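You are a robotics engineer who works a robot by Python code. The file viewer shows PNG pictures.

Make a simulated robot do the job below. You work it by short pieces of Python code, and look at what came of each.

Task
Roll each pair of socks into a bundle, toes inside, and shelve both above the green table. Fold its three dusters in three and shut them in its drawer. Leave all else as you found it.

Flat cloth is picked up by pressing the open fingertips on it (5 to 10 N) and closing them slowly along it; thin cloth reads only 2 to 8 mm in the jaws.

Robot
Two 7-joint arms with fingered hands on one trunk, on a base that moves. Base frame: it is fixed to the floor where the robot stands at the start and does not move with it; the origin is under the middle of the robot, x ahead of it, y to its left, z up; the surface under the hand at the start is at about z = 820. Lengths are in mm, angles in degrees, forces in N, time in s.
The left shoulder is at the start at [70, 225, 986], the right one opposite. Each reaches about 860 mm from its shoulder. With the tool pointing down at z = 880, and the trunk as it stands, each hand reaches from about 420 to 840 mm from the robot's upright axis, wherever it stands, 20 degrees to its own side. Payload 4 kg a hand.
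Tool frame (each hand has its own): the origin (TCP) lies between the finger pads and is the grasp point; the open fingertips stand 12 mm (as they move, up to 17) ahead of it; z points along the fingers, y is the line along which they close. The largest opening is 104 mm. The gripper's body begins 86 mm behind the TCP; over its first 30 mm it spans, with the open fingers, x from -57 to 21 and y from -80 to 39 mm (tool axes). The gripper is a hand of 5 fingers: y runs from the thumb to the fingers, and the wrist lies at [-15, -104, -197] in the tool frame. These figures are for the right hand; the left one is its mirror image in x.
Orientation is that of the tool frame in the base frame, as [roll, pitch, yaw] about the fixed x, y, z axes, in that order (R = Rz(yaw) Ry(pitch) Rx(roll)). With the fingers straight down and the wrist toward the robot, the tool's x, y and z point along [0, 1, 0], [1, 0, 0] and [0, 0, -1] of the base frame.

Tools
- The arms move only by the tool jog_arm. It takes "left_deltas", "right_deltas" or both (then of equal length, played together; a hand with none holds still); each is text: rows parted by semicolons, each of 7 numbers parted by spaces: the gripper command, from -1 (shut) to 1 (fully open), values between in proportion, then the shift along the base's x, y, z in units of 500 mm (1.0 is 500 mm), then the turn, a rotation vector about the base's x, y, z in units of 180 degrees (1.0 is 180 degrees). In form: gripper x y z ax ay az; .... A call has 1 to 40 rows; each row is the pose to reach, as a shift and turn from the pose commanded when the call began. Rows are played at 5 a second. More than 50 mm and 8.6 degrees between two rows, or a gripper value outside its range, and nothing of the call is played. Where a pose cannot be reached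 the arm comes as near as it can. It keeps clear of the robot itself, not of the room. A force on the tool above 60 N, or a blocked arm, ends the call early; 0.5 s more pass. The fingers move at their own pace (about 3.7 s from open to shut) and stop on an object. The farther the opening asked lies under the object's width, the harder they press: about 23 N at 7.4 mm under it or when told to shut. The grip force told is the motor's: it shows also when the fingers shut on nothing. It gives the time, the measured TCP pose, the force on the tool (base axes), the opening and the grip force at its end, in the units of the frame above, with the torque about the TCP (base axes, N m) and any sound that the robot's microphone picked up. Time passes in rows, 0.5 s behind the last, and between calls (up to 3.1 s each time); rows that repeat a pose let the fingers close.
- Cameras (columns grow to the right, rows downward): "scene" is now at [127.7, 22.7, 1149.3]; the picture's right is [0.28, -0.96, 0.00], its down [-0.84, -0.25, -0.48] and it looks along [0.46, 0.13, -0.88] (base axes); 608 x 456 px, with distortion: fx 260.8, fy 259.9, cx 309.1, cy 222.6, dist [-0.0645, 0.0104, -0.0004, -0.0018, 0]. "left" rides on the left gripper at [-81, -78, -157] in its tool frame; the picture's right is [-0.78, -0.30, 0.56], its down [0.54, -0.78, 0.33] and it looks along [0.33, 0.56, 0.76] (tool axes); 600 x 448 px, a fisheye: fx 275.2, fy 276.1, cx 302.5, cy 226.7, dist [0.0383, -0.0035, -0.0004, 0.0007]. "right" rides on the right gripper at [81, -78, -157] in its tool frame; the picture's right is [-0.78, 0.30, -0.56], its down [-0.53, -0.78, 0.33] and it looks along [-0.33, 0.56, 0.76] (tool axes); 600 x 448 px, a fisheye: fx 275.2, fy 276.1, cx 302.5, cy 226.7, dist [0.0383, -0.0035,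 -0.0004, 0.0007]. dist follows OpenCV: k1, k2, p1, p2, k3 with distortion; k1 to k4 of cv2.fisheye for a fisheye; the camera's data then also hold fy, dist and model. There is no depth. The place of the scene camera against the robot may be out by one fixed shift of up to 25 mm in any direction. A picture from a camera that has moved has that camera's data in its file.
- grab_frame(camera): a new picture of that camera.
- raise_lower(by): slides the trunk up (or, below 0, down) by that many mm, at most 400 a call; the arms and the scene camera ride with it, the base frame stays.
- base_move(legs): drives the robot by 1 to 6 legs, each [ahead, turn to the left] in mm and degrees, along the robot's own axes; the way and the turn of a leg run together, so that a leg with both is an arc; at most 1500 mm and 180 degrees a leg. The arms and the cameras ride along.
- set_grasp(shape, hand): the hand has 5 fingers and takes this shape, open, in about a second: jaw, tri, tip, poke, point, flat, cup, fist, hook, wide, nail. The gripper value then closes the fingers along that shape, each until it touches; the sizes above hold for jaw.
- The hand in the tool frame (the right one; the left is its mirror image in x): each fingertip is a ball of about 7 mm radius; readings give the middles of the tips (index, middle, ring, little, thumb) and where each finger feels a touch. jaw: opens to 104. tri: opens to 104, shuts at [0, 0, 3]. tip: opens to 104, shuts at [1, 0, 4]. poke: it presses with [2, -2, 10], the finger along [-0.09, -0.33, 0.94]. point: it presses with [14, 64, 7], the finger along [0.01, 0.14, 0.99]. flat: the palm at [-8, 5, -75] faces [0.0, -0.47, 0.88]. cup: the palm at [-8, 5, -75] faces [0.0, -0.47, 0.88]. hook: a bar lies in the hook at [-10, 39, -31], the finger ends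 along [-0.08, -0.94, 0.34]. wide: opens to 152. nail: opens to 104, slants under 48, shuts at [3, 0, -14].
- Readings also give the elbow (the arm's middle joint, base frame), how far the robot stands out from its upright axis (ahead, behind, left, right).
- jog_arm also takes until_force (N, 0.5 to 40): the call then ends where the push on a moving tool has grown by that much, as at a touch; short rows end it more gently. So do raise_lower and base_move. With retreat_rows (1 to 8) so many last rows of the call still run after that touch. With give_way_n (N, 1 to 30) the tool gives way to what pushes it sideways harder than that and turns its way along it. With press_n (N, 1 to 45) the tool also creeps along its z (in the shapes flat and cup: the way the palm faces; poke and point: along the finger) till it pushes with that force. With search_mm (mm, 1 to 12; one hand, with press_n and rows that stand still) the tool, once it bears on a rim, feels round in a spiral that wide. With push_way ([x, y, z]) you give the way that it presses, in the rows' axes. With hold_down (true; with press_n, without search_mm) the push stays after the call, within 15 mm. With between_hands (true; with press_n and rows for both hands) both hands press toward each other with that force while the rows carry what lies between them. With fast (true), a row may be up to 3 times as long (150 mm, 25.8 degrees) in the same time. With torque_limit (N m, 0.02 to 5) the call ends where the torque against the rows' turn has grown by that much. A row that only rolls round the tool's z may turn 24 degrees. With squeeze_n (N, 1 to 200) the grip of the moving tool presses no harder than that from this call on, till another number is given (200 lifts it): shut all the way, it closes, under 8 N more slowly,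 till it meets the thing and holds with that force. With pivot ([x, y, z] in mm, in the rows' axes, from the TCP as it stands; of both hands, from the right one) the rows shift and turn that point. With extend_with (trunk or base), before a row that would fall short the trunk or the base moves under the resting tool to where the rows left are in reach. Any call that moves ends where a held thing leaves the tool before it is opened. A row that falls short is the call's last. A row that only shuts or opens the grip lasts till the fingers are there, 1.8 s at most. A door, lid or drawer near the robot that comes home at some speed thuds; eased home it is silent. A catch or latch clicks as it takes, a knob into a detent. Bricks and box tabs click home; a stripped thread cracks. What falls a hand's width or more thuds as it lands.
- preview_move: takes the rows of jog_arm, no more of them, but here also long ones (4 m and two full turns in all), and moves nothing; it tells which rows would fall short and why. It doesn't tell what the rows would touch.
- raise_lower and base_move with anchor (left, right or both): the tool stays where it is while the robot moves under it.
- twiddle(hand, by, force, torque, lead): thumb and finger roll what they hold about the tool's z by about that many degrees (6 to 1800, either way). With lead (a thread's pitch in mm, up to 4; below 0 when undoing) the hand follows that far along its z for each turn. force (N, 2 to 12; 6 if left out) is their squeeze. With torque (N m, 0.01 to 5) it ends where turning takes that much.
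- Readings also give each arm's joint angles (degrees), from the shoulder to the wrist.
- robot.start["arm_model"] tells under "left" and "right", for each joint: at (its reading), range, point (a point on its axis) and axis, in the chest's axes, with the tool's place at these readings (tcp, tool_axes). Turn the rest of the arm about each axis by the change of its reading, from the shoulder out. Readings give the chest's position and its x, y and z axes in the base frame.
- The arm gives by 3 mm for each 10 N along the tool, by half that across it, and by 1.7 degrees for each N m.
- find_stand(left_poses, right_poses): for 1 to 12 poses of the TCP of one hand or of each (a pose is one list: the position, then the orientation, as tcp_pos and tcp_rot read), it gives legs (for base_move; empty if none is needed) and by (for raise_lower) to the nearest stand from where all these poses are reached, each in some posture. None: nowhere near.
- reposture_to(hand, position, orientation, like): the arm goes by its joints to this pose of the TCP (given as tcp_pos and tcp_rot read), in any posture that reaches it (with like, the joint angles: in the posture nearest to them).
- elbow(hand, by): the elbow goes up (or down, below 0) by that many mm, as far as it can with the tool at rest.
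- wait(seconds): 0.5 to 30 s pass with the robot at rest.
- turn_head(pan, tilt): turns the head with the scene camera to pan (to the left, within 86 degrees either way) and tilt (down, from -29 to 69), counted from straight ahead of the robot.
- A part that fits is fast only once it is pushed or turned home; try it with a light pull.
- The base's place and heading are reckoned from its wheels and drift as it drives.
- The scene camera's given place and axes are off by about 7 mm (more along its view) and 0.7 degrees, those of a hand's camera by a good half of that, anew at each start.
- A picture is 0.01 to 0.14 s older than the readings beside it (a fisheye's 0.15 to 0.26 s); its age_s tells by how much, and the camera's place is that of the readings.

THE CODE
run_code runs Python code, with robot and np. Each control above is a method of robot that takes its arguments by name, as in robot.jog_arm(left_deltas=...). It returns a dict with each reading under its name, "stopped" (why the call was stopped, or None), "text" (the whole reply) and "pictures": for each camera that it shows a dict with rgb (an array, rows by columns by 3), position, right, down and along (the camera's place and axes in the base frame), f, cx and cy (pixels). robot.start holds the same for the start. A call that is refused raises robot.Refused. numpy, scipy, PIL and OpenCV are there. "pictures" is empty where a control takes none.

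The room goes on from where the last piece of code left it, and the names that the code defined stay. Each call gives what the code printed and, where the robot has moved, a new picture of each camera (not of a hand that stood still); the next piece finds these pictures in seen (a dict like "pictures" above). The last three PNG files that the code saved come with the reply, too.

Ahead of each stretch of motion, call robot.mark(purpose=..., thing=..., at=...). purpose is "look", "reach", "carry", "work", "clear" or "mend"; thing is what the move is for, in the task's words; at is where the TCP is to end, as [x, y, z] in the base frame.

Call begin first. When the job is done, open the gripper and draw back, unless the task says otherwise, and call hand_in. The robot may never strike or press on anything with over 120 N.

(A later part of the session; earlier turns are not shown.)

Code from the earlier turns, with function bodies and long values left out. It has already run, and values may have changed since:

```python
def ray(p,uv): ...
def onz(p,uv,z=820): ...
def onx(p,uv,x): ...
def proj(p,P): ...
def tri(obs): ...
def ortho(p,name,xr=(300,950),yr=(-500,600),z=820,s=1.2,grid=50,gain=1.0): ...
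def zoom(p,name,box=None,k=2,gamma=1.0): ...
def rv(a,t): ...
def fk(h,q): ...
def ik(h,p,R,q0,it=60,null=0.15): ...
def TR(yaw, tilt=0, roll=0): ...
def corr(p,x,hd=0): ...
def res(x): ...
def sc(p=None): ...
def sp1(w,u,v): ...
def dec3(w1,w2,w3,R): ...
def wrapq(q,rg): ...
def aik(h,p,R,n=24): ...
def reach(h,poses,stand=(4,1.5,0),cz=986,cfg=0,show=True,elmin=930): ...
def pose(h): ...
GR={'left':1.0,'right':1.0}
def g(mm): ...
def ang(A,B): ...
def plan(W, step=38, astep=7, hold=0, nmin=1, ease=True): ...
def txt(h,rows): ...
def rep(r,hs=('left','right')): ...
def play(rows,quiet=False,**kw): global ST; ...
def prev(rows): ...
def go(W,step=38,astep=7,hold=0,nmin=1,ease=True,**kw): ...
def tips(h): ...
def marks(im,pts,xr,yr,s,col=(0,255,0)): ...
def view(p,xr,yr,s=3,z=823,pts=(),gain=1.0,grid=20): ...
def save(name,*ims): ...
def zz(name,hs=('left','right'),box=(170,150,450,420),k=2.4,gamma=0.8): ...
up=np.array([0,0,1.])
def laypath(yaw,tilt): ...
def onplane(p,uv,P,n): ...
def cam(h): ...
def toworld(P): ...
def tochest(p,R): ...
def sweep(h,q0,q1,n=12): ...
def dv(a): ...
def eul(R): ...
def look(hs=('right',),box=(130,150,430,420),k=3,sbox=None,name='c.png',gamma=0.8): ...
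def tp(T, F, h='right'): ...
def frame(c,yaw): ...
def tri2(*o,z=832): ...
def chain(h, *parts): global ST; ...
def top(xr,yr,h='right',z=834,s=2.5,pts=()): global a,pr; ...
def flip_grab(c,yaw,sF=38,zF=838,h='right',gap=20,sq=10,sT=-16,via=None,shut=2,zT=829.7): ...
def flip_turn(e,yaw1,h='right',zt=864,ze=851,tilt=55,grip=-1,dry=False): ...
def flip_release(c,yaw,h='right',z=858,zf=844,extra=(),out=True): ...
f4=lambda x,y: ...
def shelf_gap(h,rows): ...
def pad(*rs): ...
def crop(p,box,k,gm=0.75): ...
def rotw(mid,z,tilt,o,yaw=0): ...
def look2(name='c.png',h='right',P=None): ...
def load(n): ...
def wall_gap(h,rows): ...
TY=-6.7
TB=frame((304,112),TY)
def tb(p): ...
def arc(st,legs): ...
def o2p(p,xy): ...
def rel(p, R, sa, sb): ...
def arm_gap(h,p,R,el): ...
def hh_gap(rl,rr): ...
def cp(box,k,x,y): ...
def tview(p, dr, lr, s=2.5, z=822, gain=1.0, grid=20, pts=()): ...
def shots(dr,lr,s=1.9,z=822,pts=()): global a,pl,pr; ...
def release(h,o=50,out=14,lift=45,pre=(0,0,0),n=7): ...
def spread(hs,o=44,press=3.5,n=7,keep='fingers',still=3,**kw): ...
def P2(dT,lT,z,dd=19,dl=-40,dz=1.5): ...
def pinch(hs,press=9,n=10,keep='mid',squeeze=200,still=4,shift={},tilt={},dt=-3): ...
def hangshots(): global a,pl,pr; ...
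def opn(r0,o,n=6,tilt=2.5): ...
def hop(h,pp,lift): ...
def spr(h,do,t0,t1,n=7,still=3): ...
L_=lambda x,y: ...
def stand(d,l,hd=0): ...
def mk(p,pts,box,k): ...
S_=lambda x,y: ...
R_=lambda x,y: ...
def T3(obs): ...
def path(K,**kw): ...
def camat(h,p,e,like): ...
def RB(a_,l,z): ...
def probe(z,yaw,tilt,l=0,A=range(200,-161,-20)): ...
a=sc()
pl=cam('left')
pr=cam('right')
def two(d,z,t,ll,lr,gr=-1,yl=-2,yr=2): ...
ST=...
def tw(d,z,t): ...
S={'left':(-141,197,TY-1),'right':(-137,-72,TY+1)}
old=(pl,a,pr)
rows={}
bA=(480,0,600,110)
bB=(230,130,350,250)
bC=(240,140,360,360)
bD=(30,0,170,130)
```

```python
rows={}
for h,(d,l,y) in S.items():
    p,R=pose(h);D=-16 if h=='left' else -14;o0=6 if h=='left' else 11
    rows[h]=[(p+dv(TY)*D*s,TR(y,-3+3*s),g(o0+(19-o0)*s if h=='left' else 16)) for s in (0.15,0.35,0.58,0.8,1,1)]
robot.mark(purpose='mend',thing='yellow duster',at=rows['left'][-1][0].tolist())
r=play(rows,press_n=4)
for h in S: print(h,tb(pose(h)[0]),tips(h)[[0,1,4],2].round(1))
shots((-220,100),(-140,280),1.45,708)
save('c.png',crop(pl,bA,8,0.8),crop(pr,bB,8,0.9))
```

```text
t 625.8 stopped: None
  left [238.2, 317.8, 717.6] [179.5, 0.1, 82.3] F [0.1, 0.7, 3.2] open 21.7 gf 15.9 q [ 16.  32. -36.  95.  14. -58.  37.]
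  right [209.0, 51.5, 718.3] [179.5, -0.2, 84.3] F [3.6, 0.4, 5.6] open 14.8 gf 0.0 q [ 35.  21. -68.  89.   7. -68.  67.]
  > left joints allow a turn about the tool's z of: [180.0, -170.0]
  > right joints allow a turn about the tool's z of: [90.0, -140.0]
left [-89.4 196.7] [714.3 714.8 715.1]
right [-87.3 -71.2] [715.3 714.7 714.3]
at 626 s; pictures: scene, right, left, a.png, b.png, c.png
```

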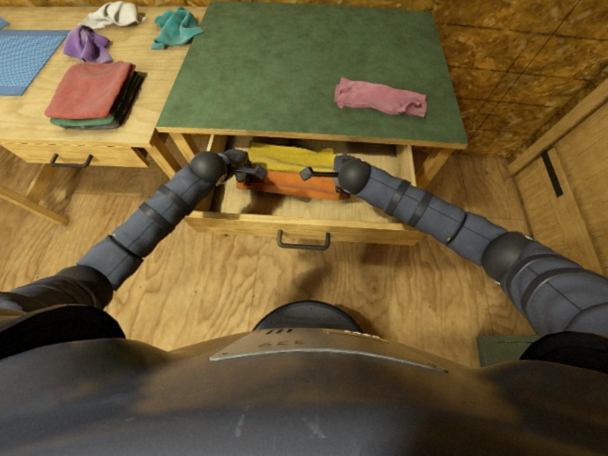

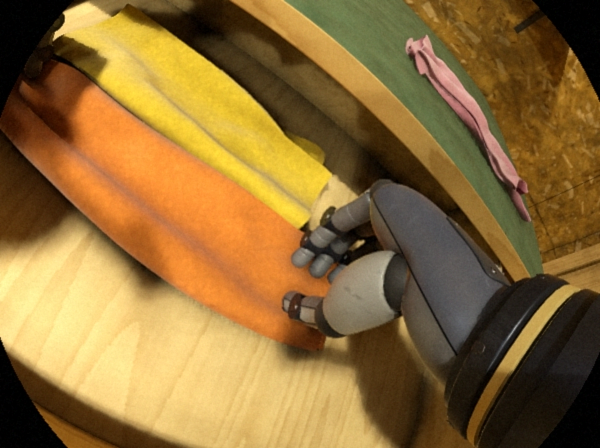

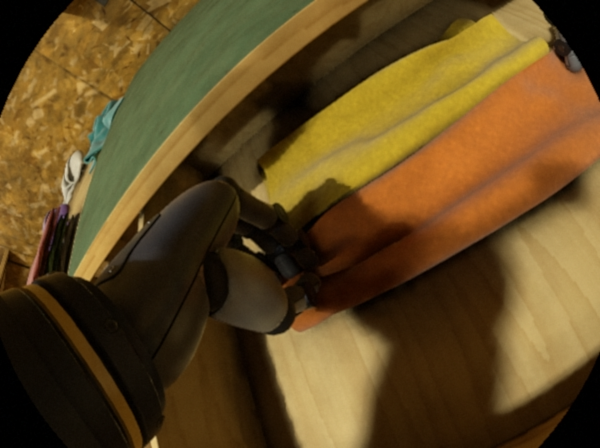

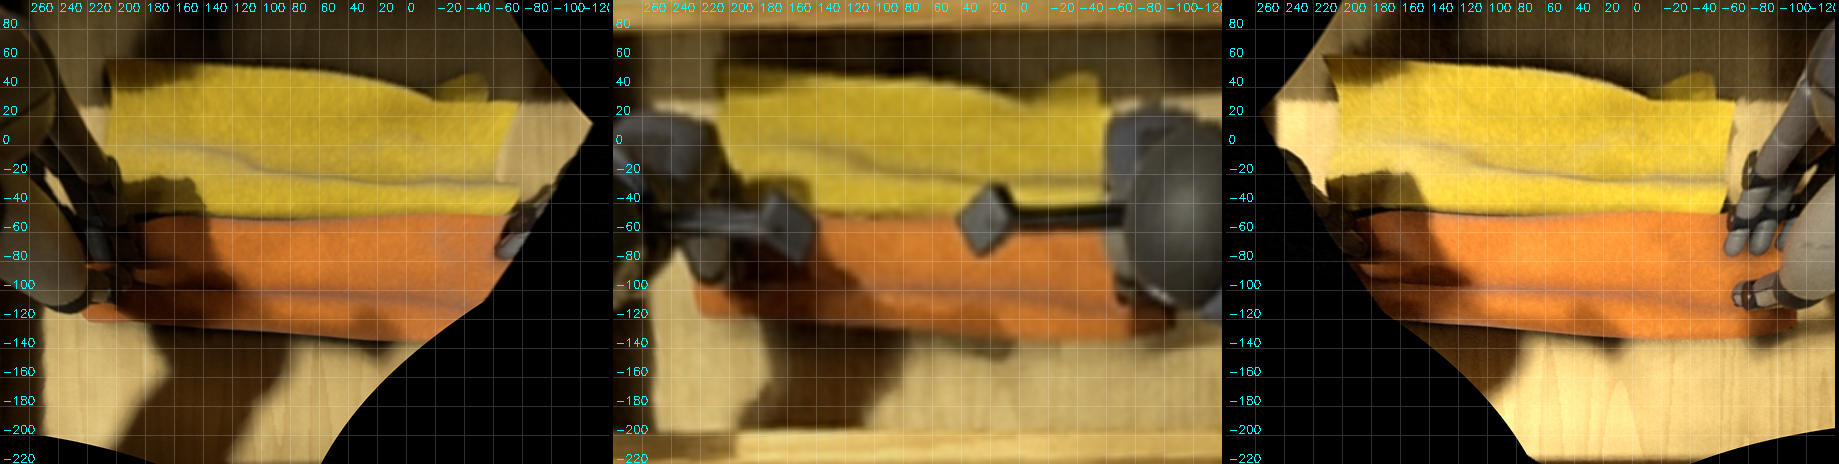

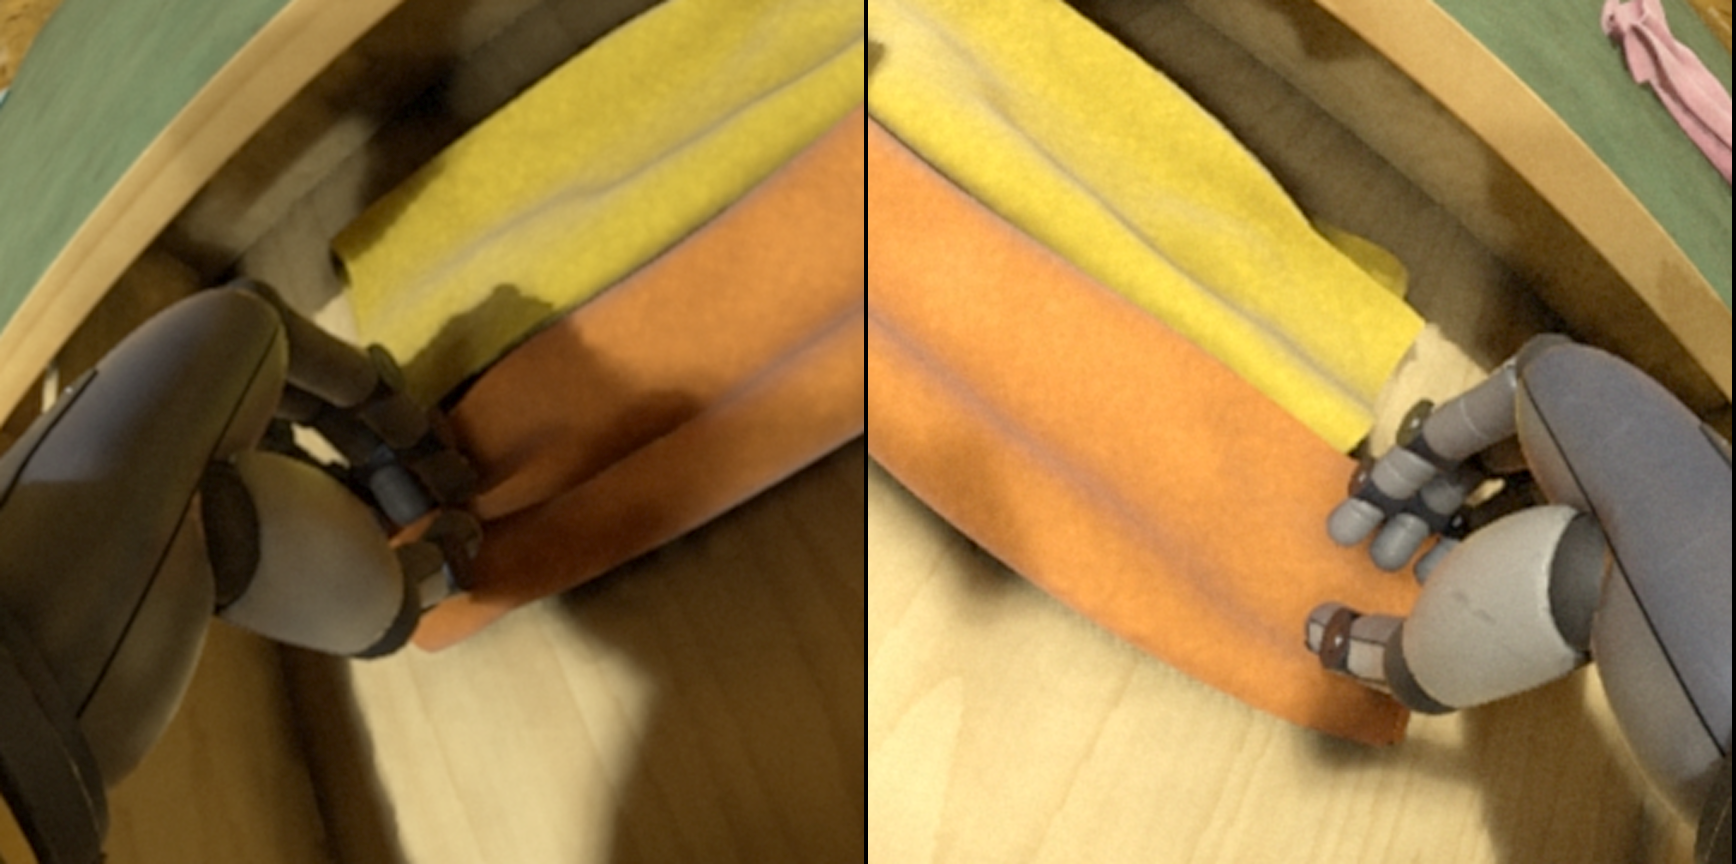

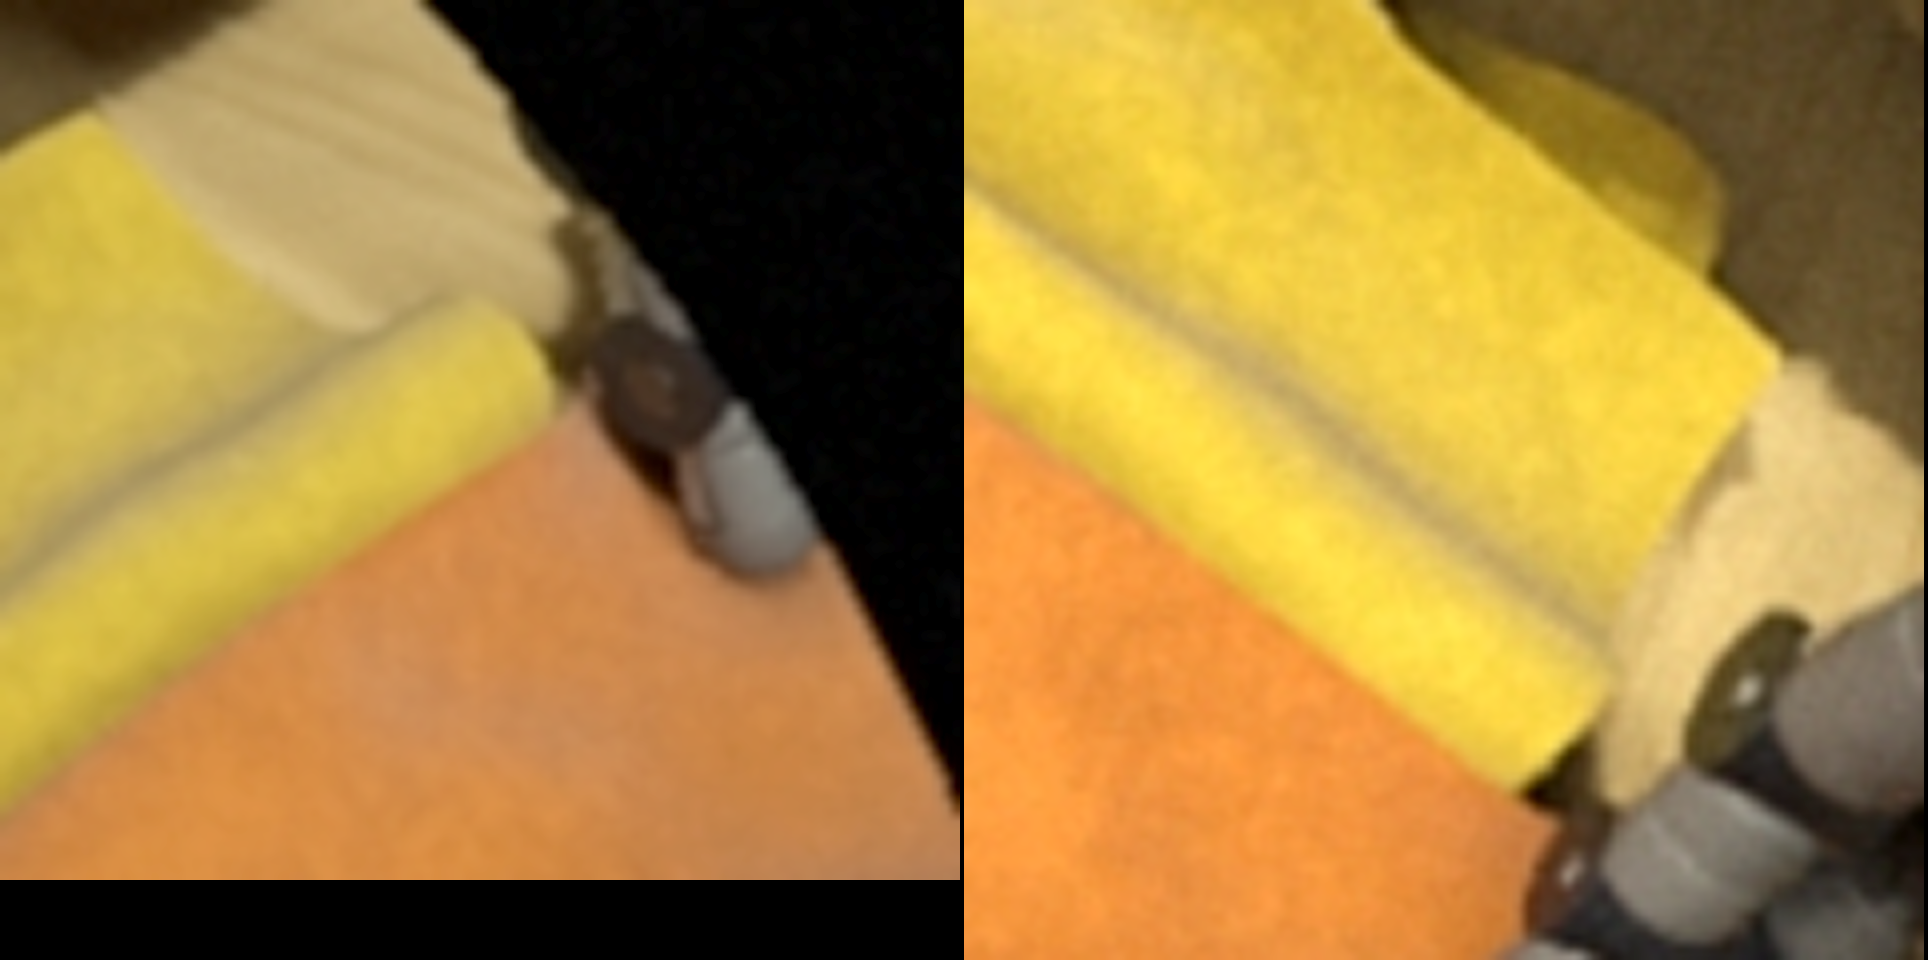

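```python
rows={}
for h,(d,l,y) in S.items():
    p,R=pose(h);D=-4 if h=='left' else -9
    rows[h]=[(p+dv(TY)*D*s,TR(y,0),g(25+6*s if h=='left' else 19)) for s in (0.3,0.65,1,1,1)]
robot.mark(purpose='mend',thing='orange duster',at=rows['left'][-1][0].tolist())
r=play(rows,press_n=3.5)
for h in S: print(h,tb(pose(h)[0]),tips(h)[[0,1,4],2].round(1),ST[h+'_fingertips'])
if not r['stopped'] and ST['left_grip_force']<5:
    W={}
    for h,(d,l,y) in S.items():
        p,R=pose(h);W[h]=[(p+up*20,R,GR[h]),(p+up*78-dv(TY)*4,R,g(45))]
    robot.mark(purpose='clear',thing='orange duster',at=W['left'][-1][0].tolist())
    r=go(W,step=18)
shots((-220,100),(-140,280),1.45,708)
```

```text
t 627.6 stopped: None
  left [233.9, 318.7, 718.2] [-179.7, -0.2, 82.4] F [0.9, 2.3, 2.6] open 29.6 gf 12.1 q [ 16.  32. -36.  96.  14. -60.  37.]
  right [200.1, 52.4, 718.4] [180.0, -0.1, 84.3] F [1.8, 0.5, 4.4] open 20.5 gf 0.1 q [ 35.  22. -68.  91.   6. -70.  67.]
  > left_mean force: [-0.5, 2.58, 4.51]
  > right_mean force: [2.1, 0.08, 3.56]
  > left joints allow a turn about the tool's z of: [190.0, -170.0]
  > right joints allow a turn about the tool's z of: [90.0, -150.0]
left [-93.7 197.1] [715.5 714.9 717.7] [[-5.3, 17.6, 2.6], [10.7, 22.7, 3.2], [27.7, 20.2, -0.1], [42.1, 20.9, -11.5], [-1.0, -15.5, 0.6]]
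right [-96.2 -71.3] [715.  713.7 714.9] [[5.5, 16.2, 3.4], [-12.4, 17.0, 4.7], [-28.2, 17.3, 0.0], [-42.5, 19.5, -12.4], [0.5, -18.9, 3.5]]
at 628 s; pictures: scene, right, left, a.png, b.png, c.png
```

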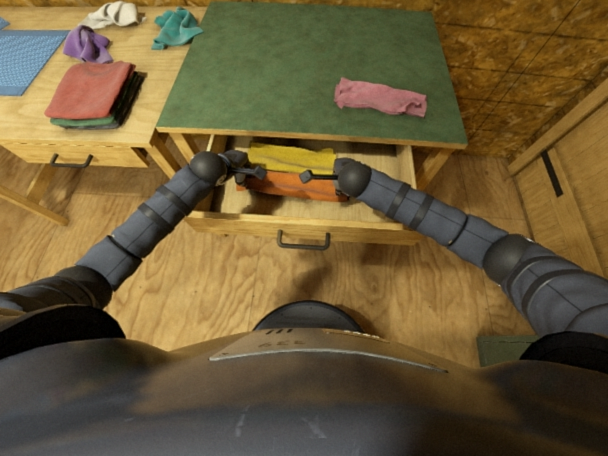

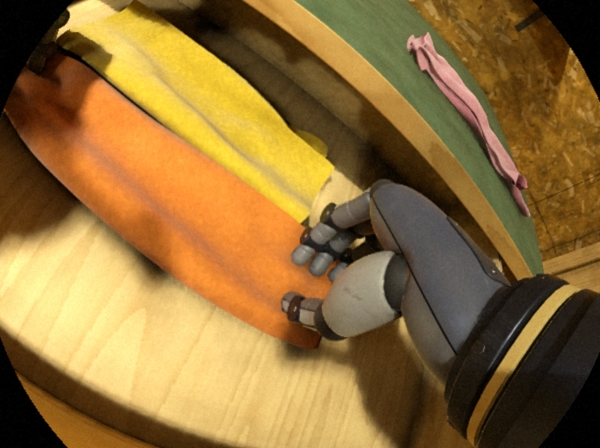

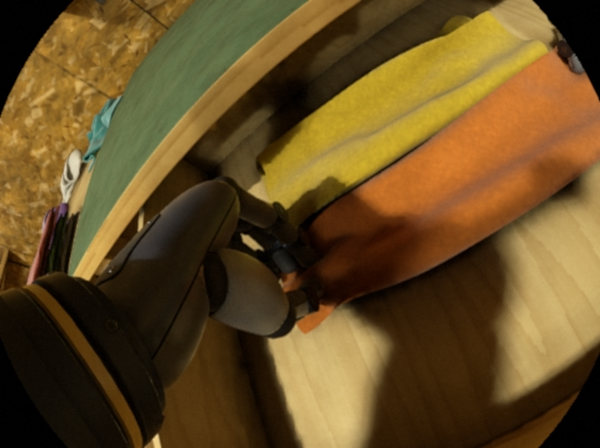

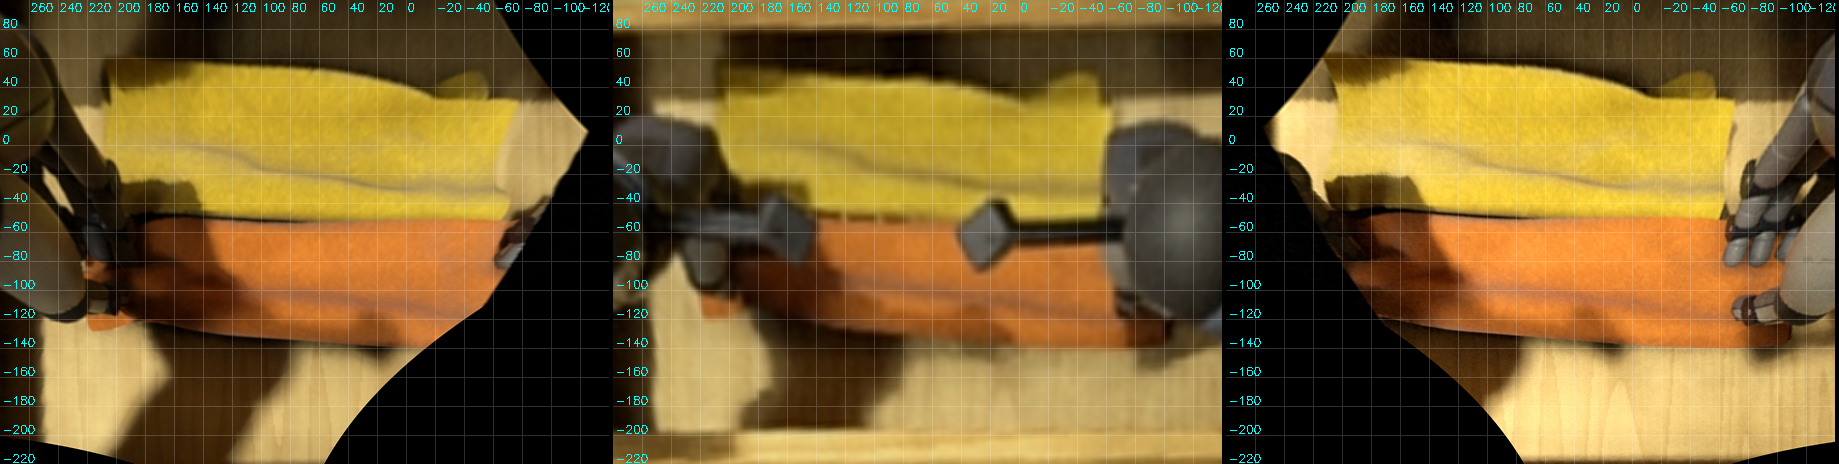

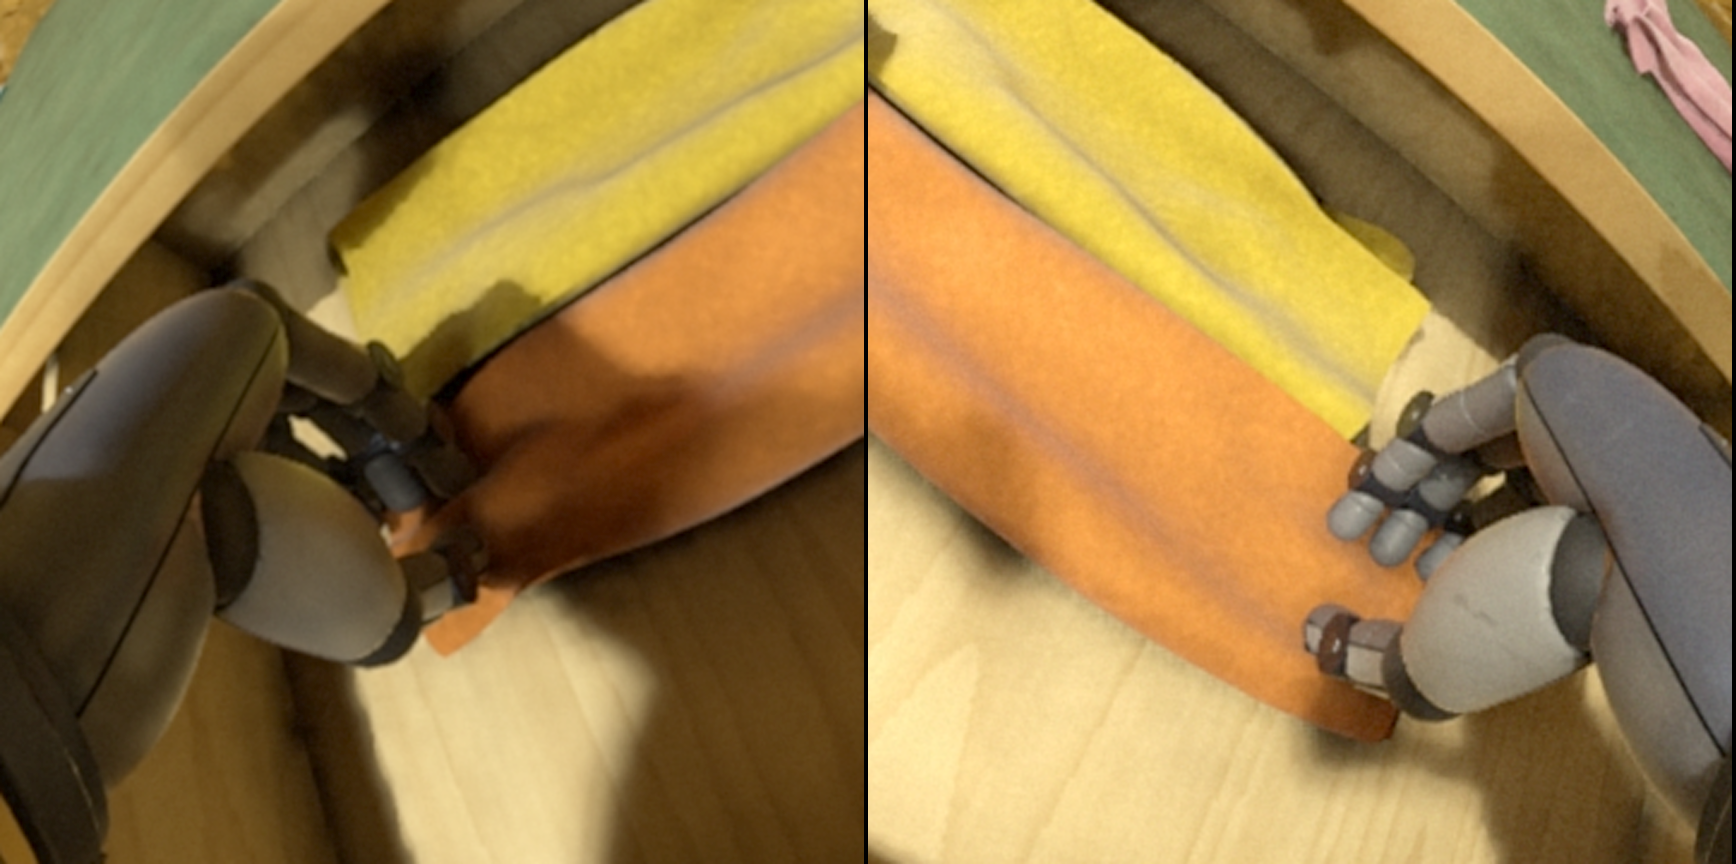

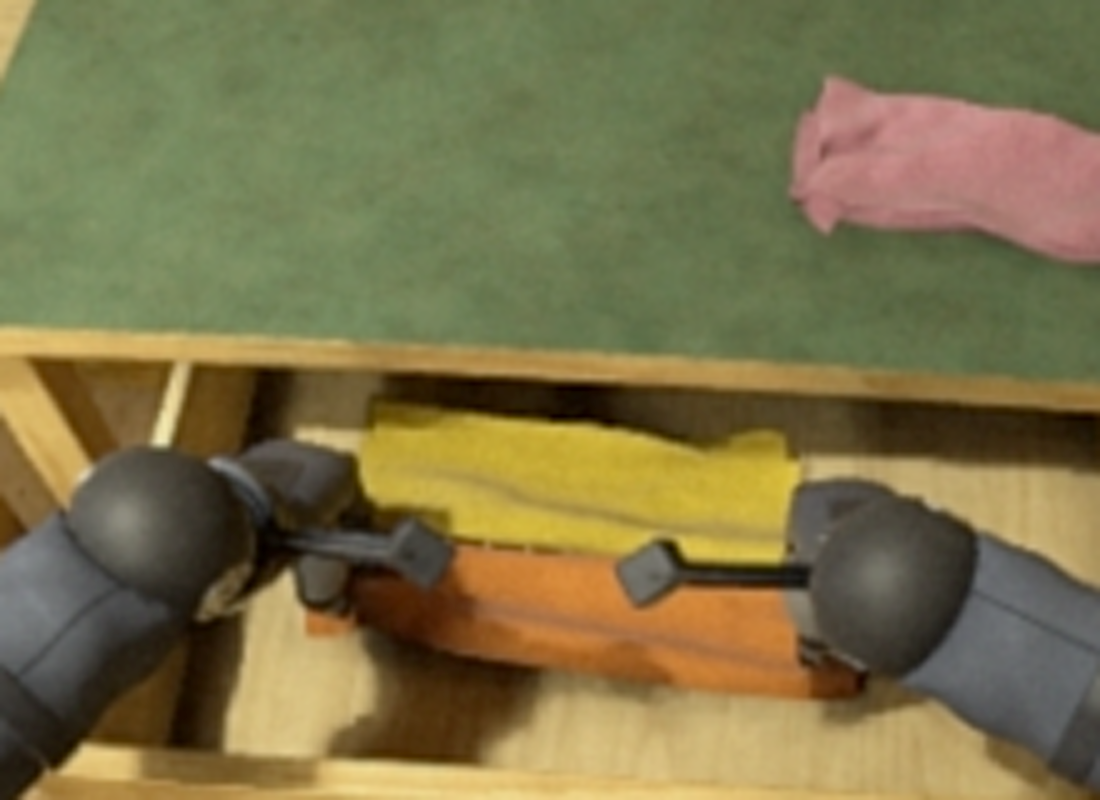

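```python
p,R=pose('left')
rows={'left':[(p-dv(TY)*3*s,TR(TY-1,-1.5),g(34+11*s)) for s in (0.35,0.7,1,1)]}
robot.mark(purpose='mend',thing='orange duster',at=rows['left'][-1][0].tolist())
r=play(rows,press_n=3.5)
print(tb(pose('left')[0]),tips('left')[[0,1,4],2].round(1),ST['left_fingertips'])
W={}
for h,(d,l,y) in S.items():
    p,R=pose(h);o=50 if h=='left' else 26;W[h]=[(p+up*20,R,g(o)),(p+up*80-dv(TY)*4,R,g(50))]
robot.mark(purpose='clear',thing='orange duster',at=W['left'][-1][0].tolist())
r=go(W,step=16)
shots((-220,100),(-140,280),1.45,708)
```

```text
t 629.9 stopped: None
  left [230.7, 319.0, 716.9] [178.4, 0.1, 82.4] F [0.5, 2.3, 0.2] open 35.3 gf 9.3 q [ 14.  32. -35.  97.  12. -58.  38.]
  > left joints allow a turn about the tool's z of: [190.0, -180.0]
[-97. 197.] [715.  714.2 716.3] [[-6.2, 20.1, 2.5], [10.9, 26.1, 3.4], [28.3, 24.6, -0.9], [42.4, 27.1, -12.1], [-1.2, -13.9, 0.2]]
t 632.1 stopped: None
  left [227.1, 319.2, 796.0] [178.5, 0.1, 82.4] F [-0.6, -0.1, -1.0] open 47.9 gf 0.1 q [ 17.  36. -32. 109.  17. -70.  38.]
  right [194.4, 52.7, 795.8] [-179.7, -0.1, 84.2] F [0.4, -0.4, -2.6] open 48.3 gf 0.0 q [ 39.  24. -65. 103.  12. -82.  65.]
  > left joints allow a turn about the tool's z of: [210.0, -100.0]
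  > right joints allow a turn about the tool's z of: [60.0, -220.0]
at 632 s; pictures: scene, right, left, a.png, b.png, c.png
```

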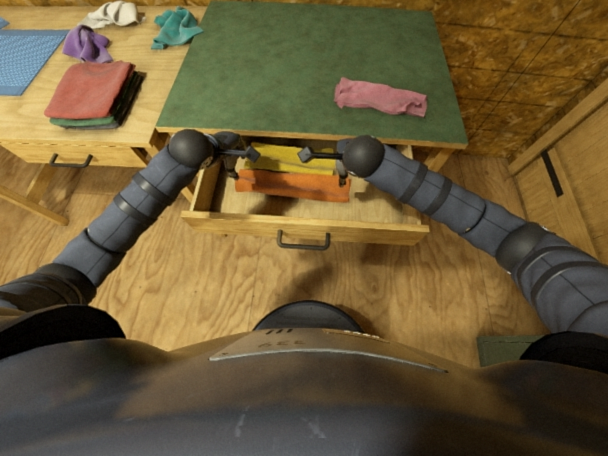

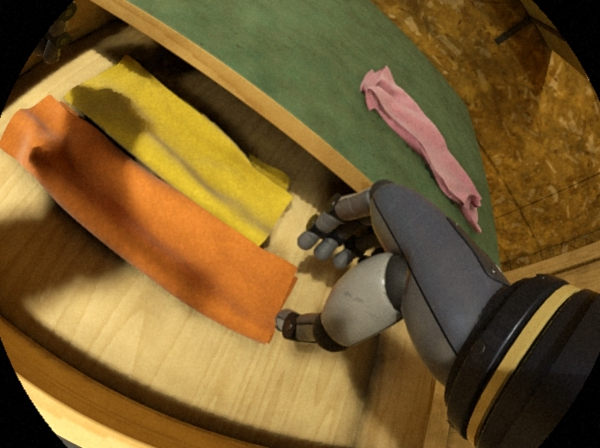

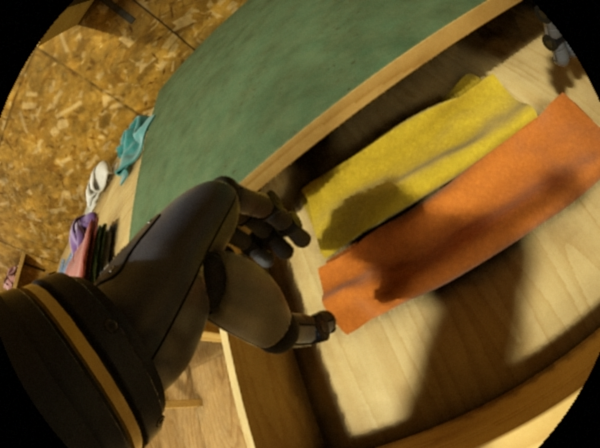

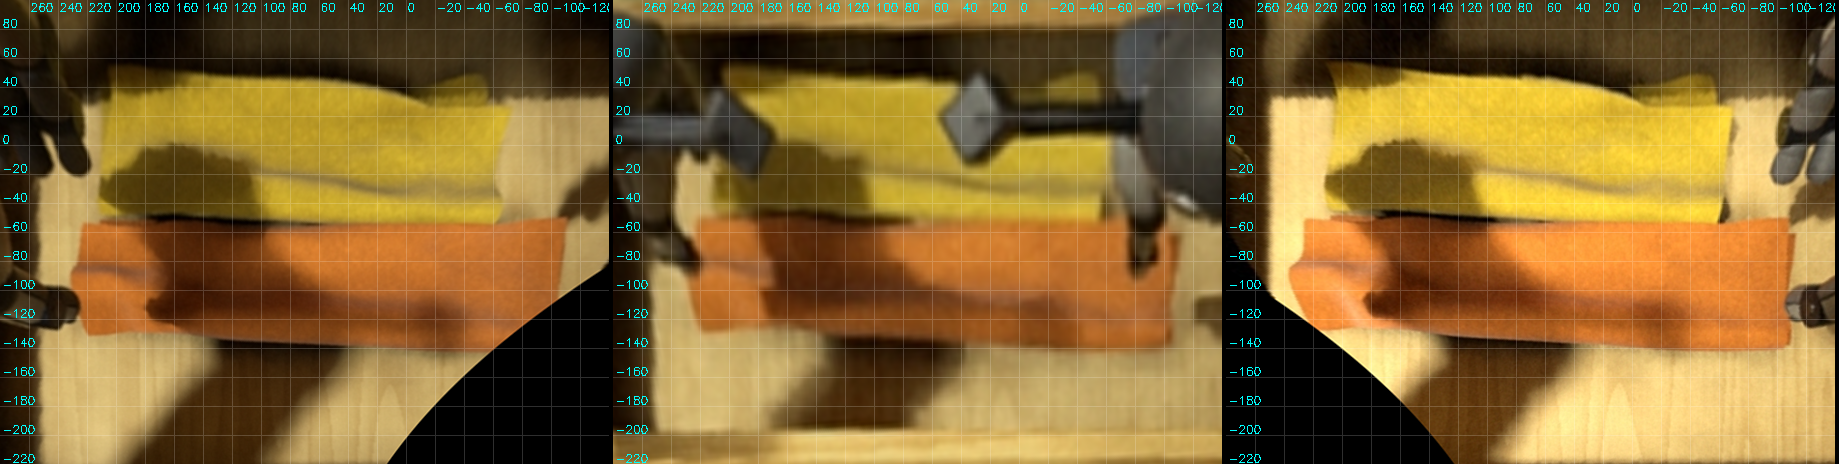

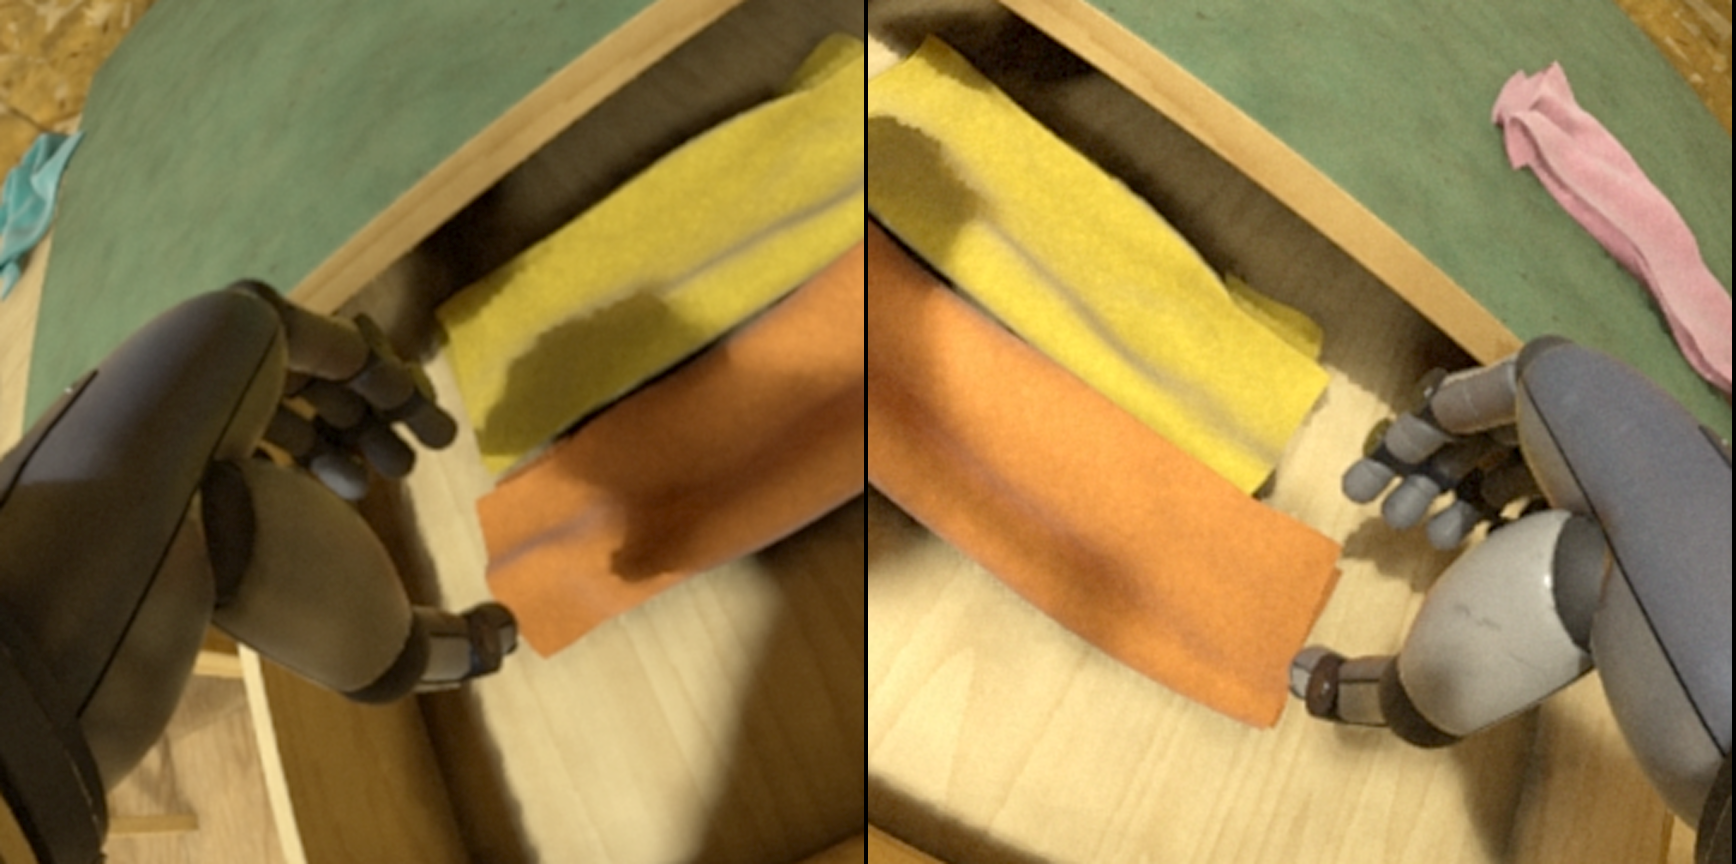

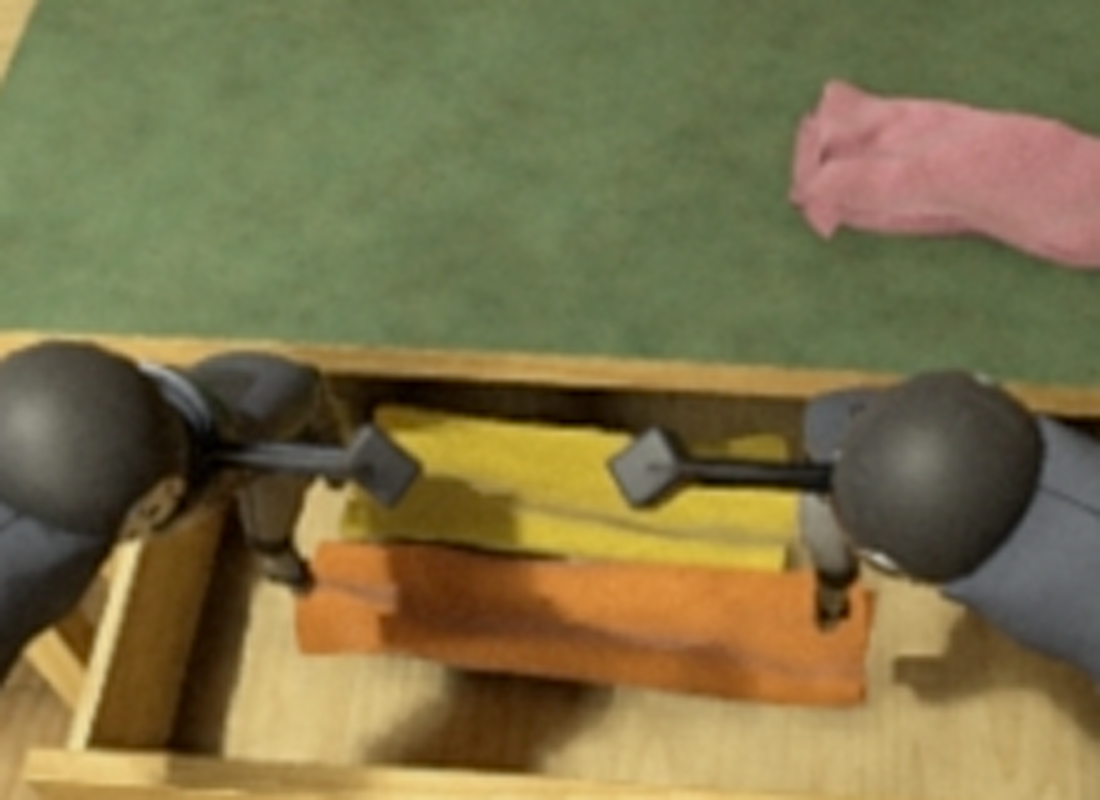

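```python
st0=np.array(ST['robot x, y, heading']);print(st0,tb(np.r_[st0[:2],0]),tb(ST['chest position']))
PLs=[(TB(122,838,-88),TR(TY-14,2)),(TB(-32,838,28),TR(TY-5,2)),(TB(-25,808,28),TR(TY-5,-42)),(TB(-20,930,28),TR(TY-5,-15)),(TB(-200,790,28),TR(TY-5,12)),(TB(-140,722,28),TR(TY-5,12))]
PRs=[(TB(100,838,-295),TR(TY-2,2)),(TB(-32,838,-182),TR(TY+7,2)),(TB(-25,808,-182),TR(TY+7,-42)),(TB(-20,930,-182),TR(TY+7,-15)),(TB(-200,790,-182),TR(TY+7,12)),(TB(-140,722,-182),TR(TY+7,12))]
for legs in ([[0,0]],[[0,-8]],[[0,-12]],[[15,-12]],[[0,-16]],[[25,-8]]):
    s=arc(st0,legs);s[:2]-=dv(TY)[:2]*4
    print(legs,reach('left',PLs,s,1200,show=False,elmin=860),reach('right',PRs,s,1200,show=False,elmin=860))
print(hh_gap([(*PLs[0],0),(*PLs[1],0),(*PLs[2],0),(*PLs[4],0)],[(*PRs[0],0),(*PRs[1],0),(*PRs[2],0),(*PRs[4],0)]))
s=arc(st0,[[0,-12]]);reach('right',PRs,s,1200,elmin=860)
a=sc();save('a.png',tview(a,(-700,300),(-1100,-200),1.0,0,grid=100),tview(a,(-700,300),(-1100,-200),1.0,900,grid=100))
```

```text
[-315.4  161.2   -6. ] [-620.9  -23.4] [-621.5  -24.6]
[[0, 0]] [-99, 47, 49, 41, 32, 48] [54, 49, 47, 35, 25, 45]
[[0, -8]] [21, 47, 47, 34, 26, 45] [39, 52, 53, 42, 31, 52]
[[0, -12]] [31, 43, 44, 30, 23, 42] [27, 46, 52, 46, 34, 49]
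[[15, -12]] [34, 40, 41, 27, 20, 39] [36, 48, 53, 43, 31, 51]
[[0, -16]] [39, 40, 41, 27, 20, 39] [-99, 40, 47, 48, 37, 44]
[[25, -8]] [28, 42, 42, 29, 22, 40] [46, 50, 48, 36, 26, 47]
6
right [ 369. -193.  838.] d 625 q [ 69.   8. -69.  33.  54. -48.  18.] margin 31 elbow [ -36. -199. 1091.]
right [251. -65. 838.] d 503 q [ 72.  24. -93.  84.  46. -55.  55.] margin 47 elbow [ -78. -277. 1105.]
right [258. -66. 808.] d 487 q [ 44.  29. -83.  88. -42. -44. 103.] margin 52 elbow [-170. -278.  987.]
right [263. -66. 930.] d 447 q [ 65.  30. -76.  99.  27. -61.  57.] margin 45 elbow [-111. -299. 1079.]
right [ 84. -45. 790.] d 397 q [ 55.  35. -86. 111.  36. -73.  62.] margin 33 elbow [-155. -313. 1041.]
right [144. -52. 722.] d 483 q [ 50.  27. -83.  89.  35. -62.  52.] margin 50 elbow [-139. -273. 1008.]
at 632 s; pictures: a.png
```

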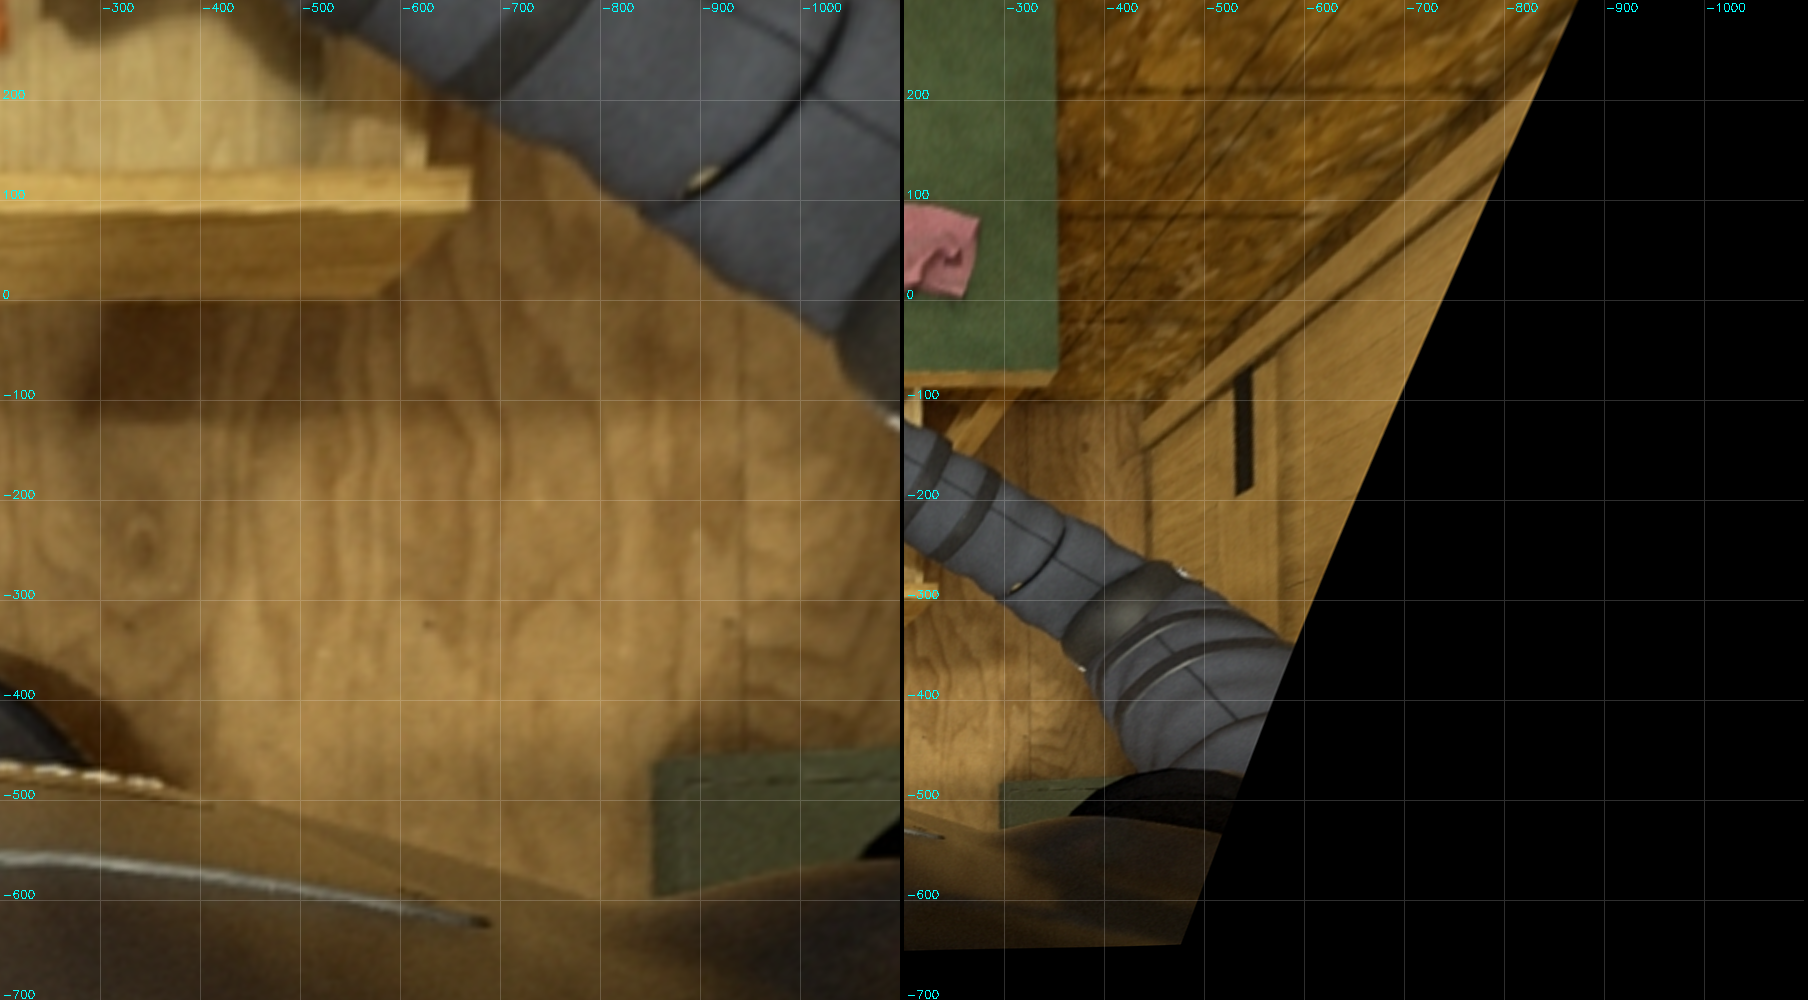

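```python
legs=[[15,-10]];st1=arc(st0,legs)
HL=rel(TB(112,880,-72),TR(TY-16,2),st0,st1);HR=rel(TB(88,880,-296),TR(TY+2,2),st0,st1)
W={}
for h,H in (('left',HL),('right',HR)):
    p,R=pose(h);dd=H[0]-p;side=dv(TY+90)*(dd@dv(TY+90));fw=dv(TY)*(dd@dv(TY))
    W[h]=[(p+up*58+fw*0.08+side*0.12,None,g(52)),(p+up*84+fw*0.5+side*0.6,None,g(54)),(H[0],H[1],g(54))]
W=plan(W,step=30);print(hh_gap(W['left'],W['right']),[(tb(q[0]).round().tolist(),round(q[0][2])) for q in W['left']]);r=prev(W)
if 'every row' in r['text']:
    robot.mark(purpose='reach',thing='pink duster',at=TB(112,880,-72).tolist())
    r=play(W)
    if not r['stopped']:
        ST=robot.base_move(legs=legs);rep(ST);print(ST['robot x, y, heading'],tb(ST['chest position']))
    print(tb(pose('left')[0]),tb(pose('right')[0]))
    shots((-30,250),(-350,-20),1.85,828)
    save('c.png',crop(pl,(300,130,560,400),3.4,0.8),crop(pr,(80,130,340,400),3.4,0.9))
```

```text
32 [([-99.0, 195.0], 810), ([-94.0, 189.0], 835), ([-85.0, 180.0], 854), ([-72.0, 167.0], 864), ([-51.0, 149.0], 872), ([-28.0, 130.0], 878), ([-5.0, 113.0], 880), ([17.0, 98.0], 880), ([39.0, 84.0], 880), ([63.0, 71.0], 880), ([83.0, 60.0], 880), ([94.0, 54.0], 880)]
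12 rows: every row is in reach
left fingertips at the last pose, as now bent (base frame): [[434.0, 142.0, 874.0], [437.0, 159.0, 875.0], [442.0, 175.0, 879.0], [448.0, 189.0, 891.0], [372.0, 163.0, 878.0]]
right fingertips at the last pose, as now bent (base frame): [[425.0, -61.0, 875.0], [426.0, -78.0, 875.0], [428.0, -95.0, 879.0], [433.0, -109.0, 891.0], [362.0, -73.0, 878.0]]
t 635.0 stopped: None
  left [404.1, 154.6, 879.7] [-178.0, -0.2, 77.4] F [-0.9, 0.4, -0.7] open 53.2 gf 0.0 q [ 56.   4. -39.  58.  20. -71.  24.]
  right [394.0, -69.7, 880.1] [-177.9, 0.1, 95.4] F [-1.7, 0.9, 0.3] open 53.2 gf 0.0 q [ 62.  19. -53.  57.  43. -62.  18.]
  > left joints allow a turn about the tool's z of: [60.0, -60.0]
  > right joints allow a turn about the tool's z of: [70.0, -40.0]
t 636.5 stopped: None
  left [406.4, 25.1, 879.3] [-178.0, -0.2, 66.8] F [0.4, 3.2, -0.8] open 53.2 gf 0.0 q [ 56.   5. -39.  58.  21. -71.  24.]
  right [356.6, -194.7, 879.5] [-177.9, 0.2, 85.1] F [-0.3, 0.8, -0.6] open 53.2 gf 0.1 q [ 62.  19. -53.  58.  42. -63.  18.]
[-302.0, 153.9, -16.3] [-606.1  -26.5]
[111.8 -74.4] [  88.  -298.5]
at 636 s; pictures: scene, right, left, a.png, b.png, c.png
```

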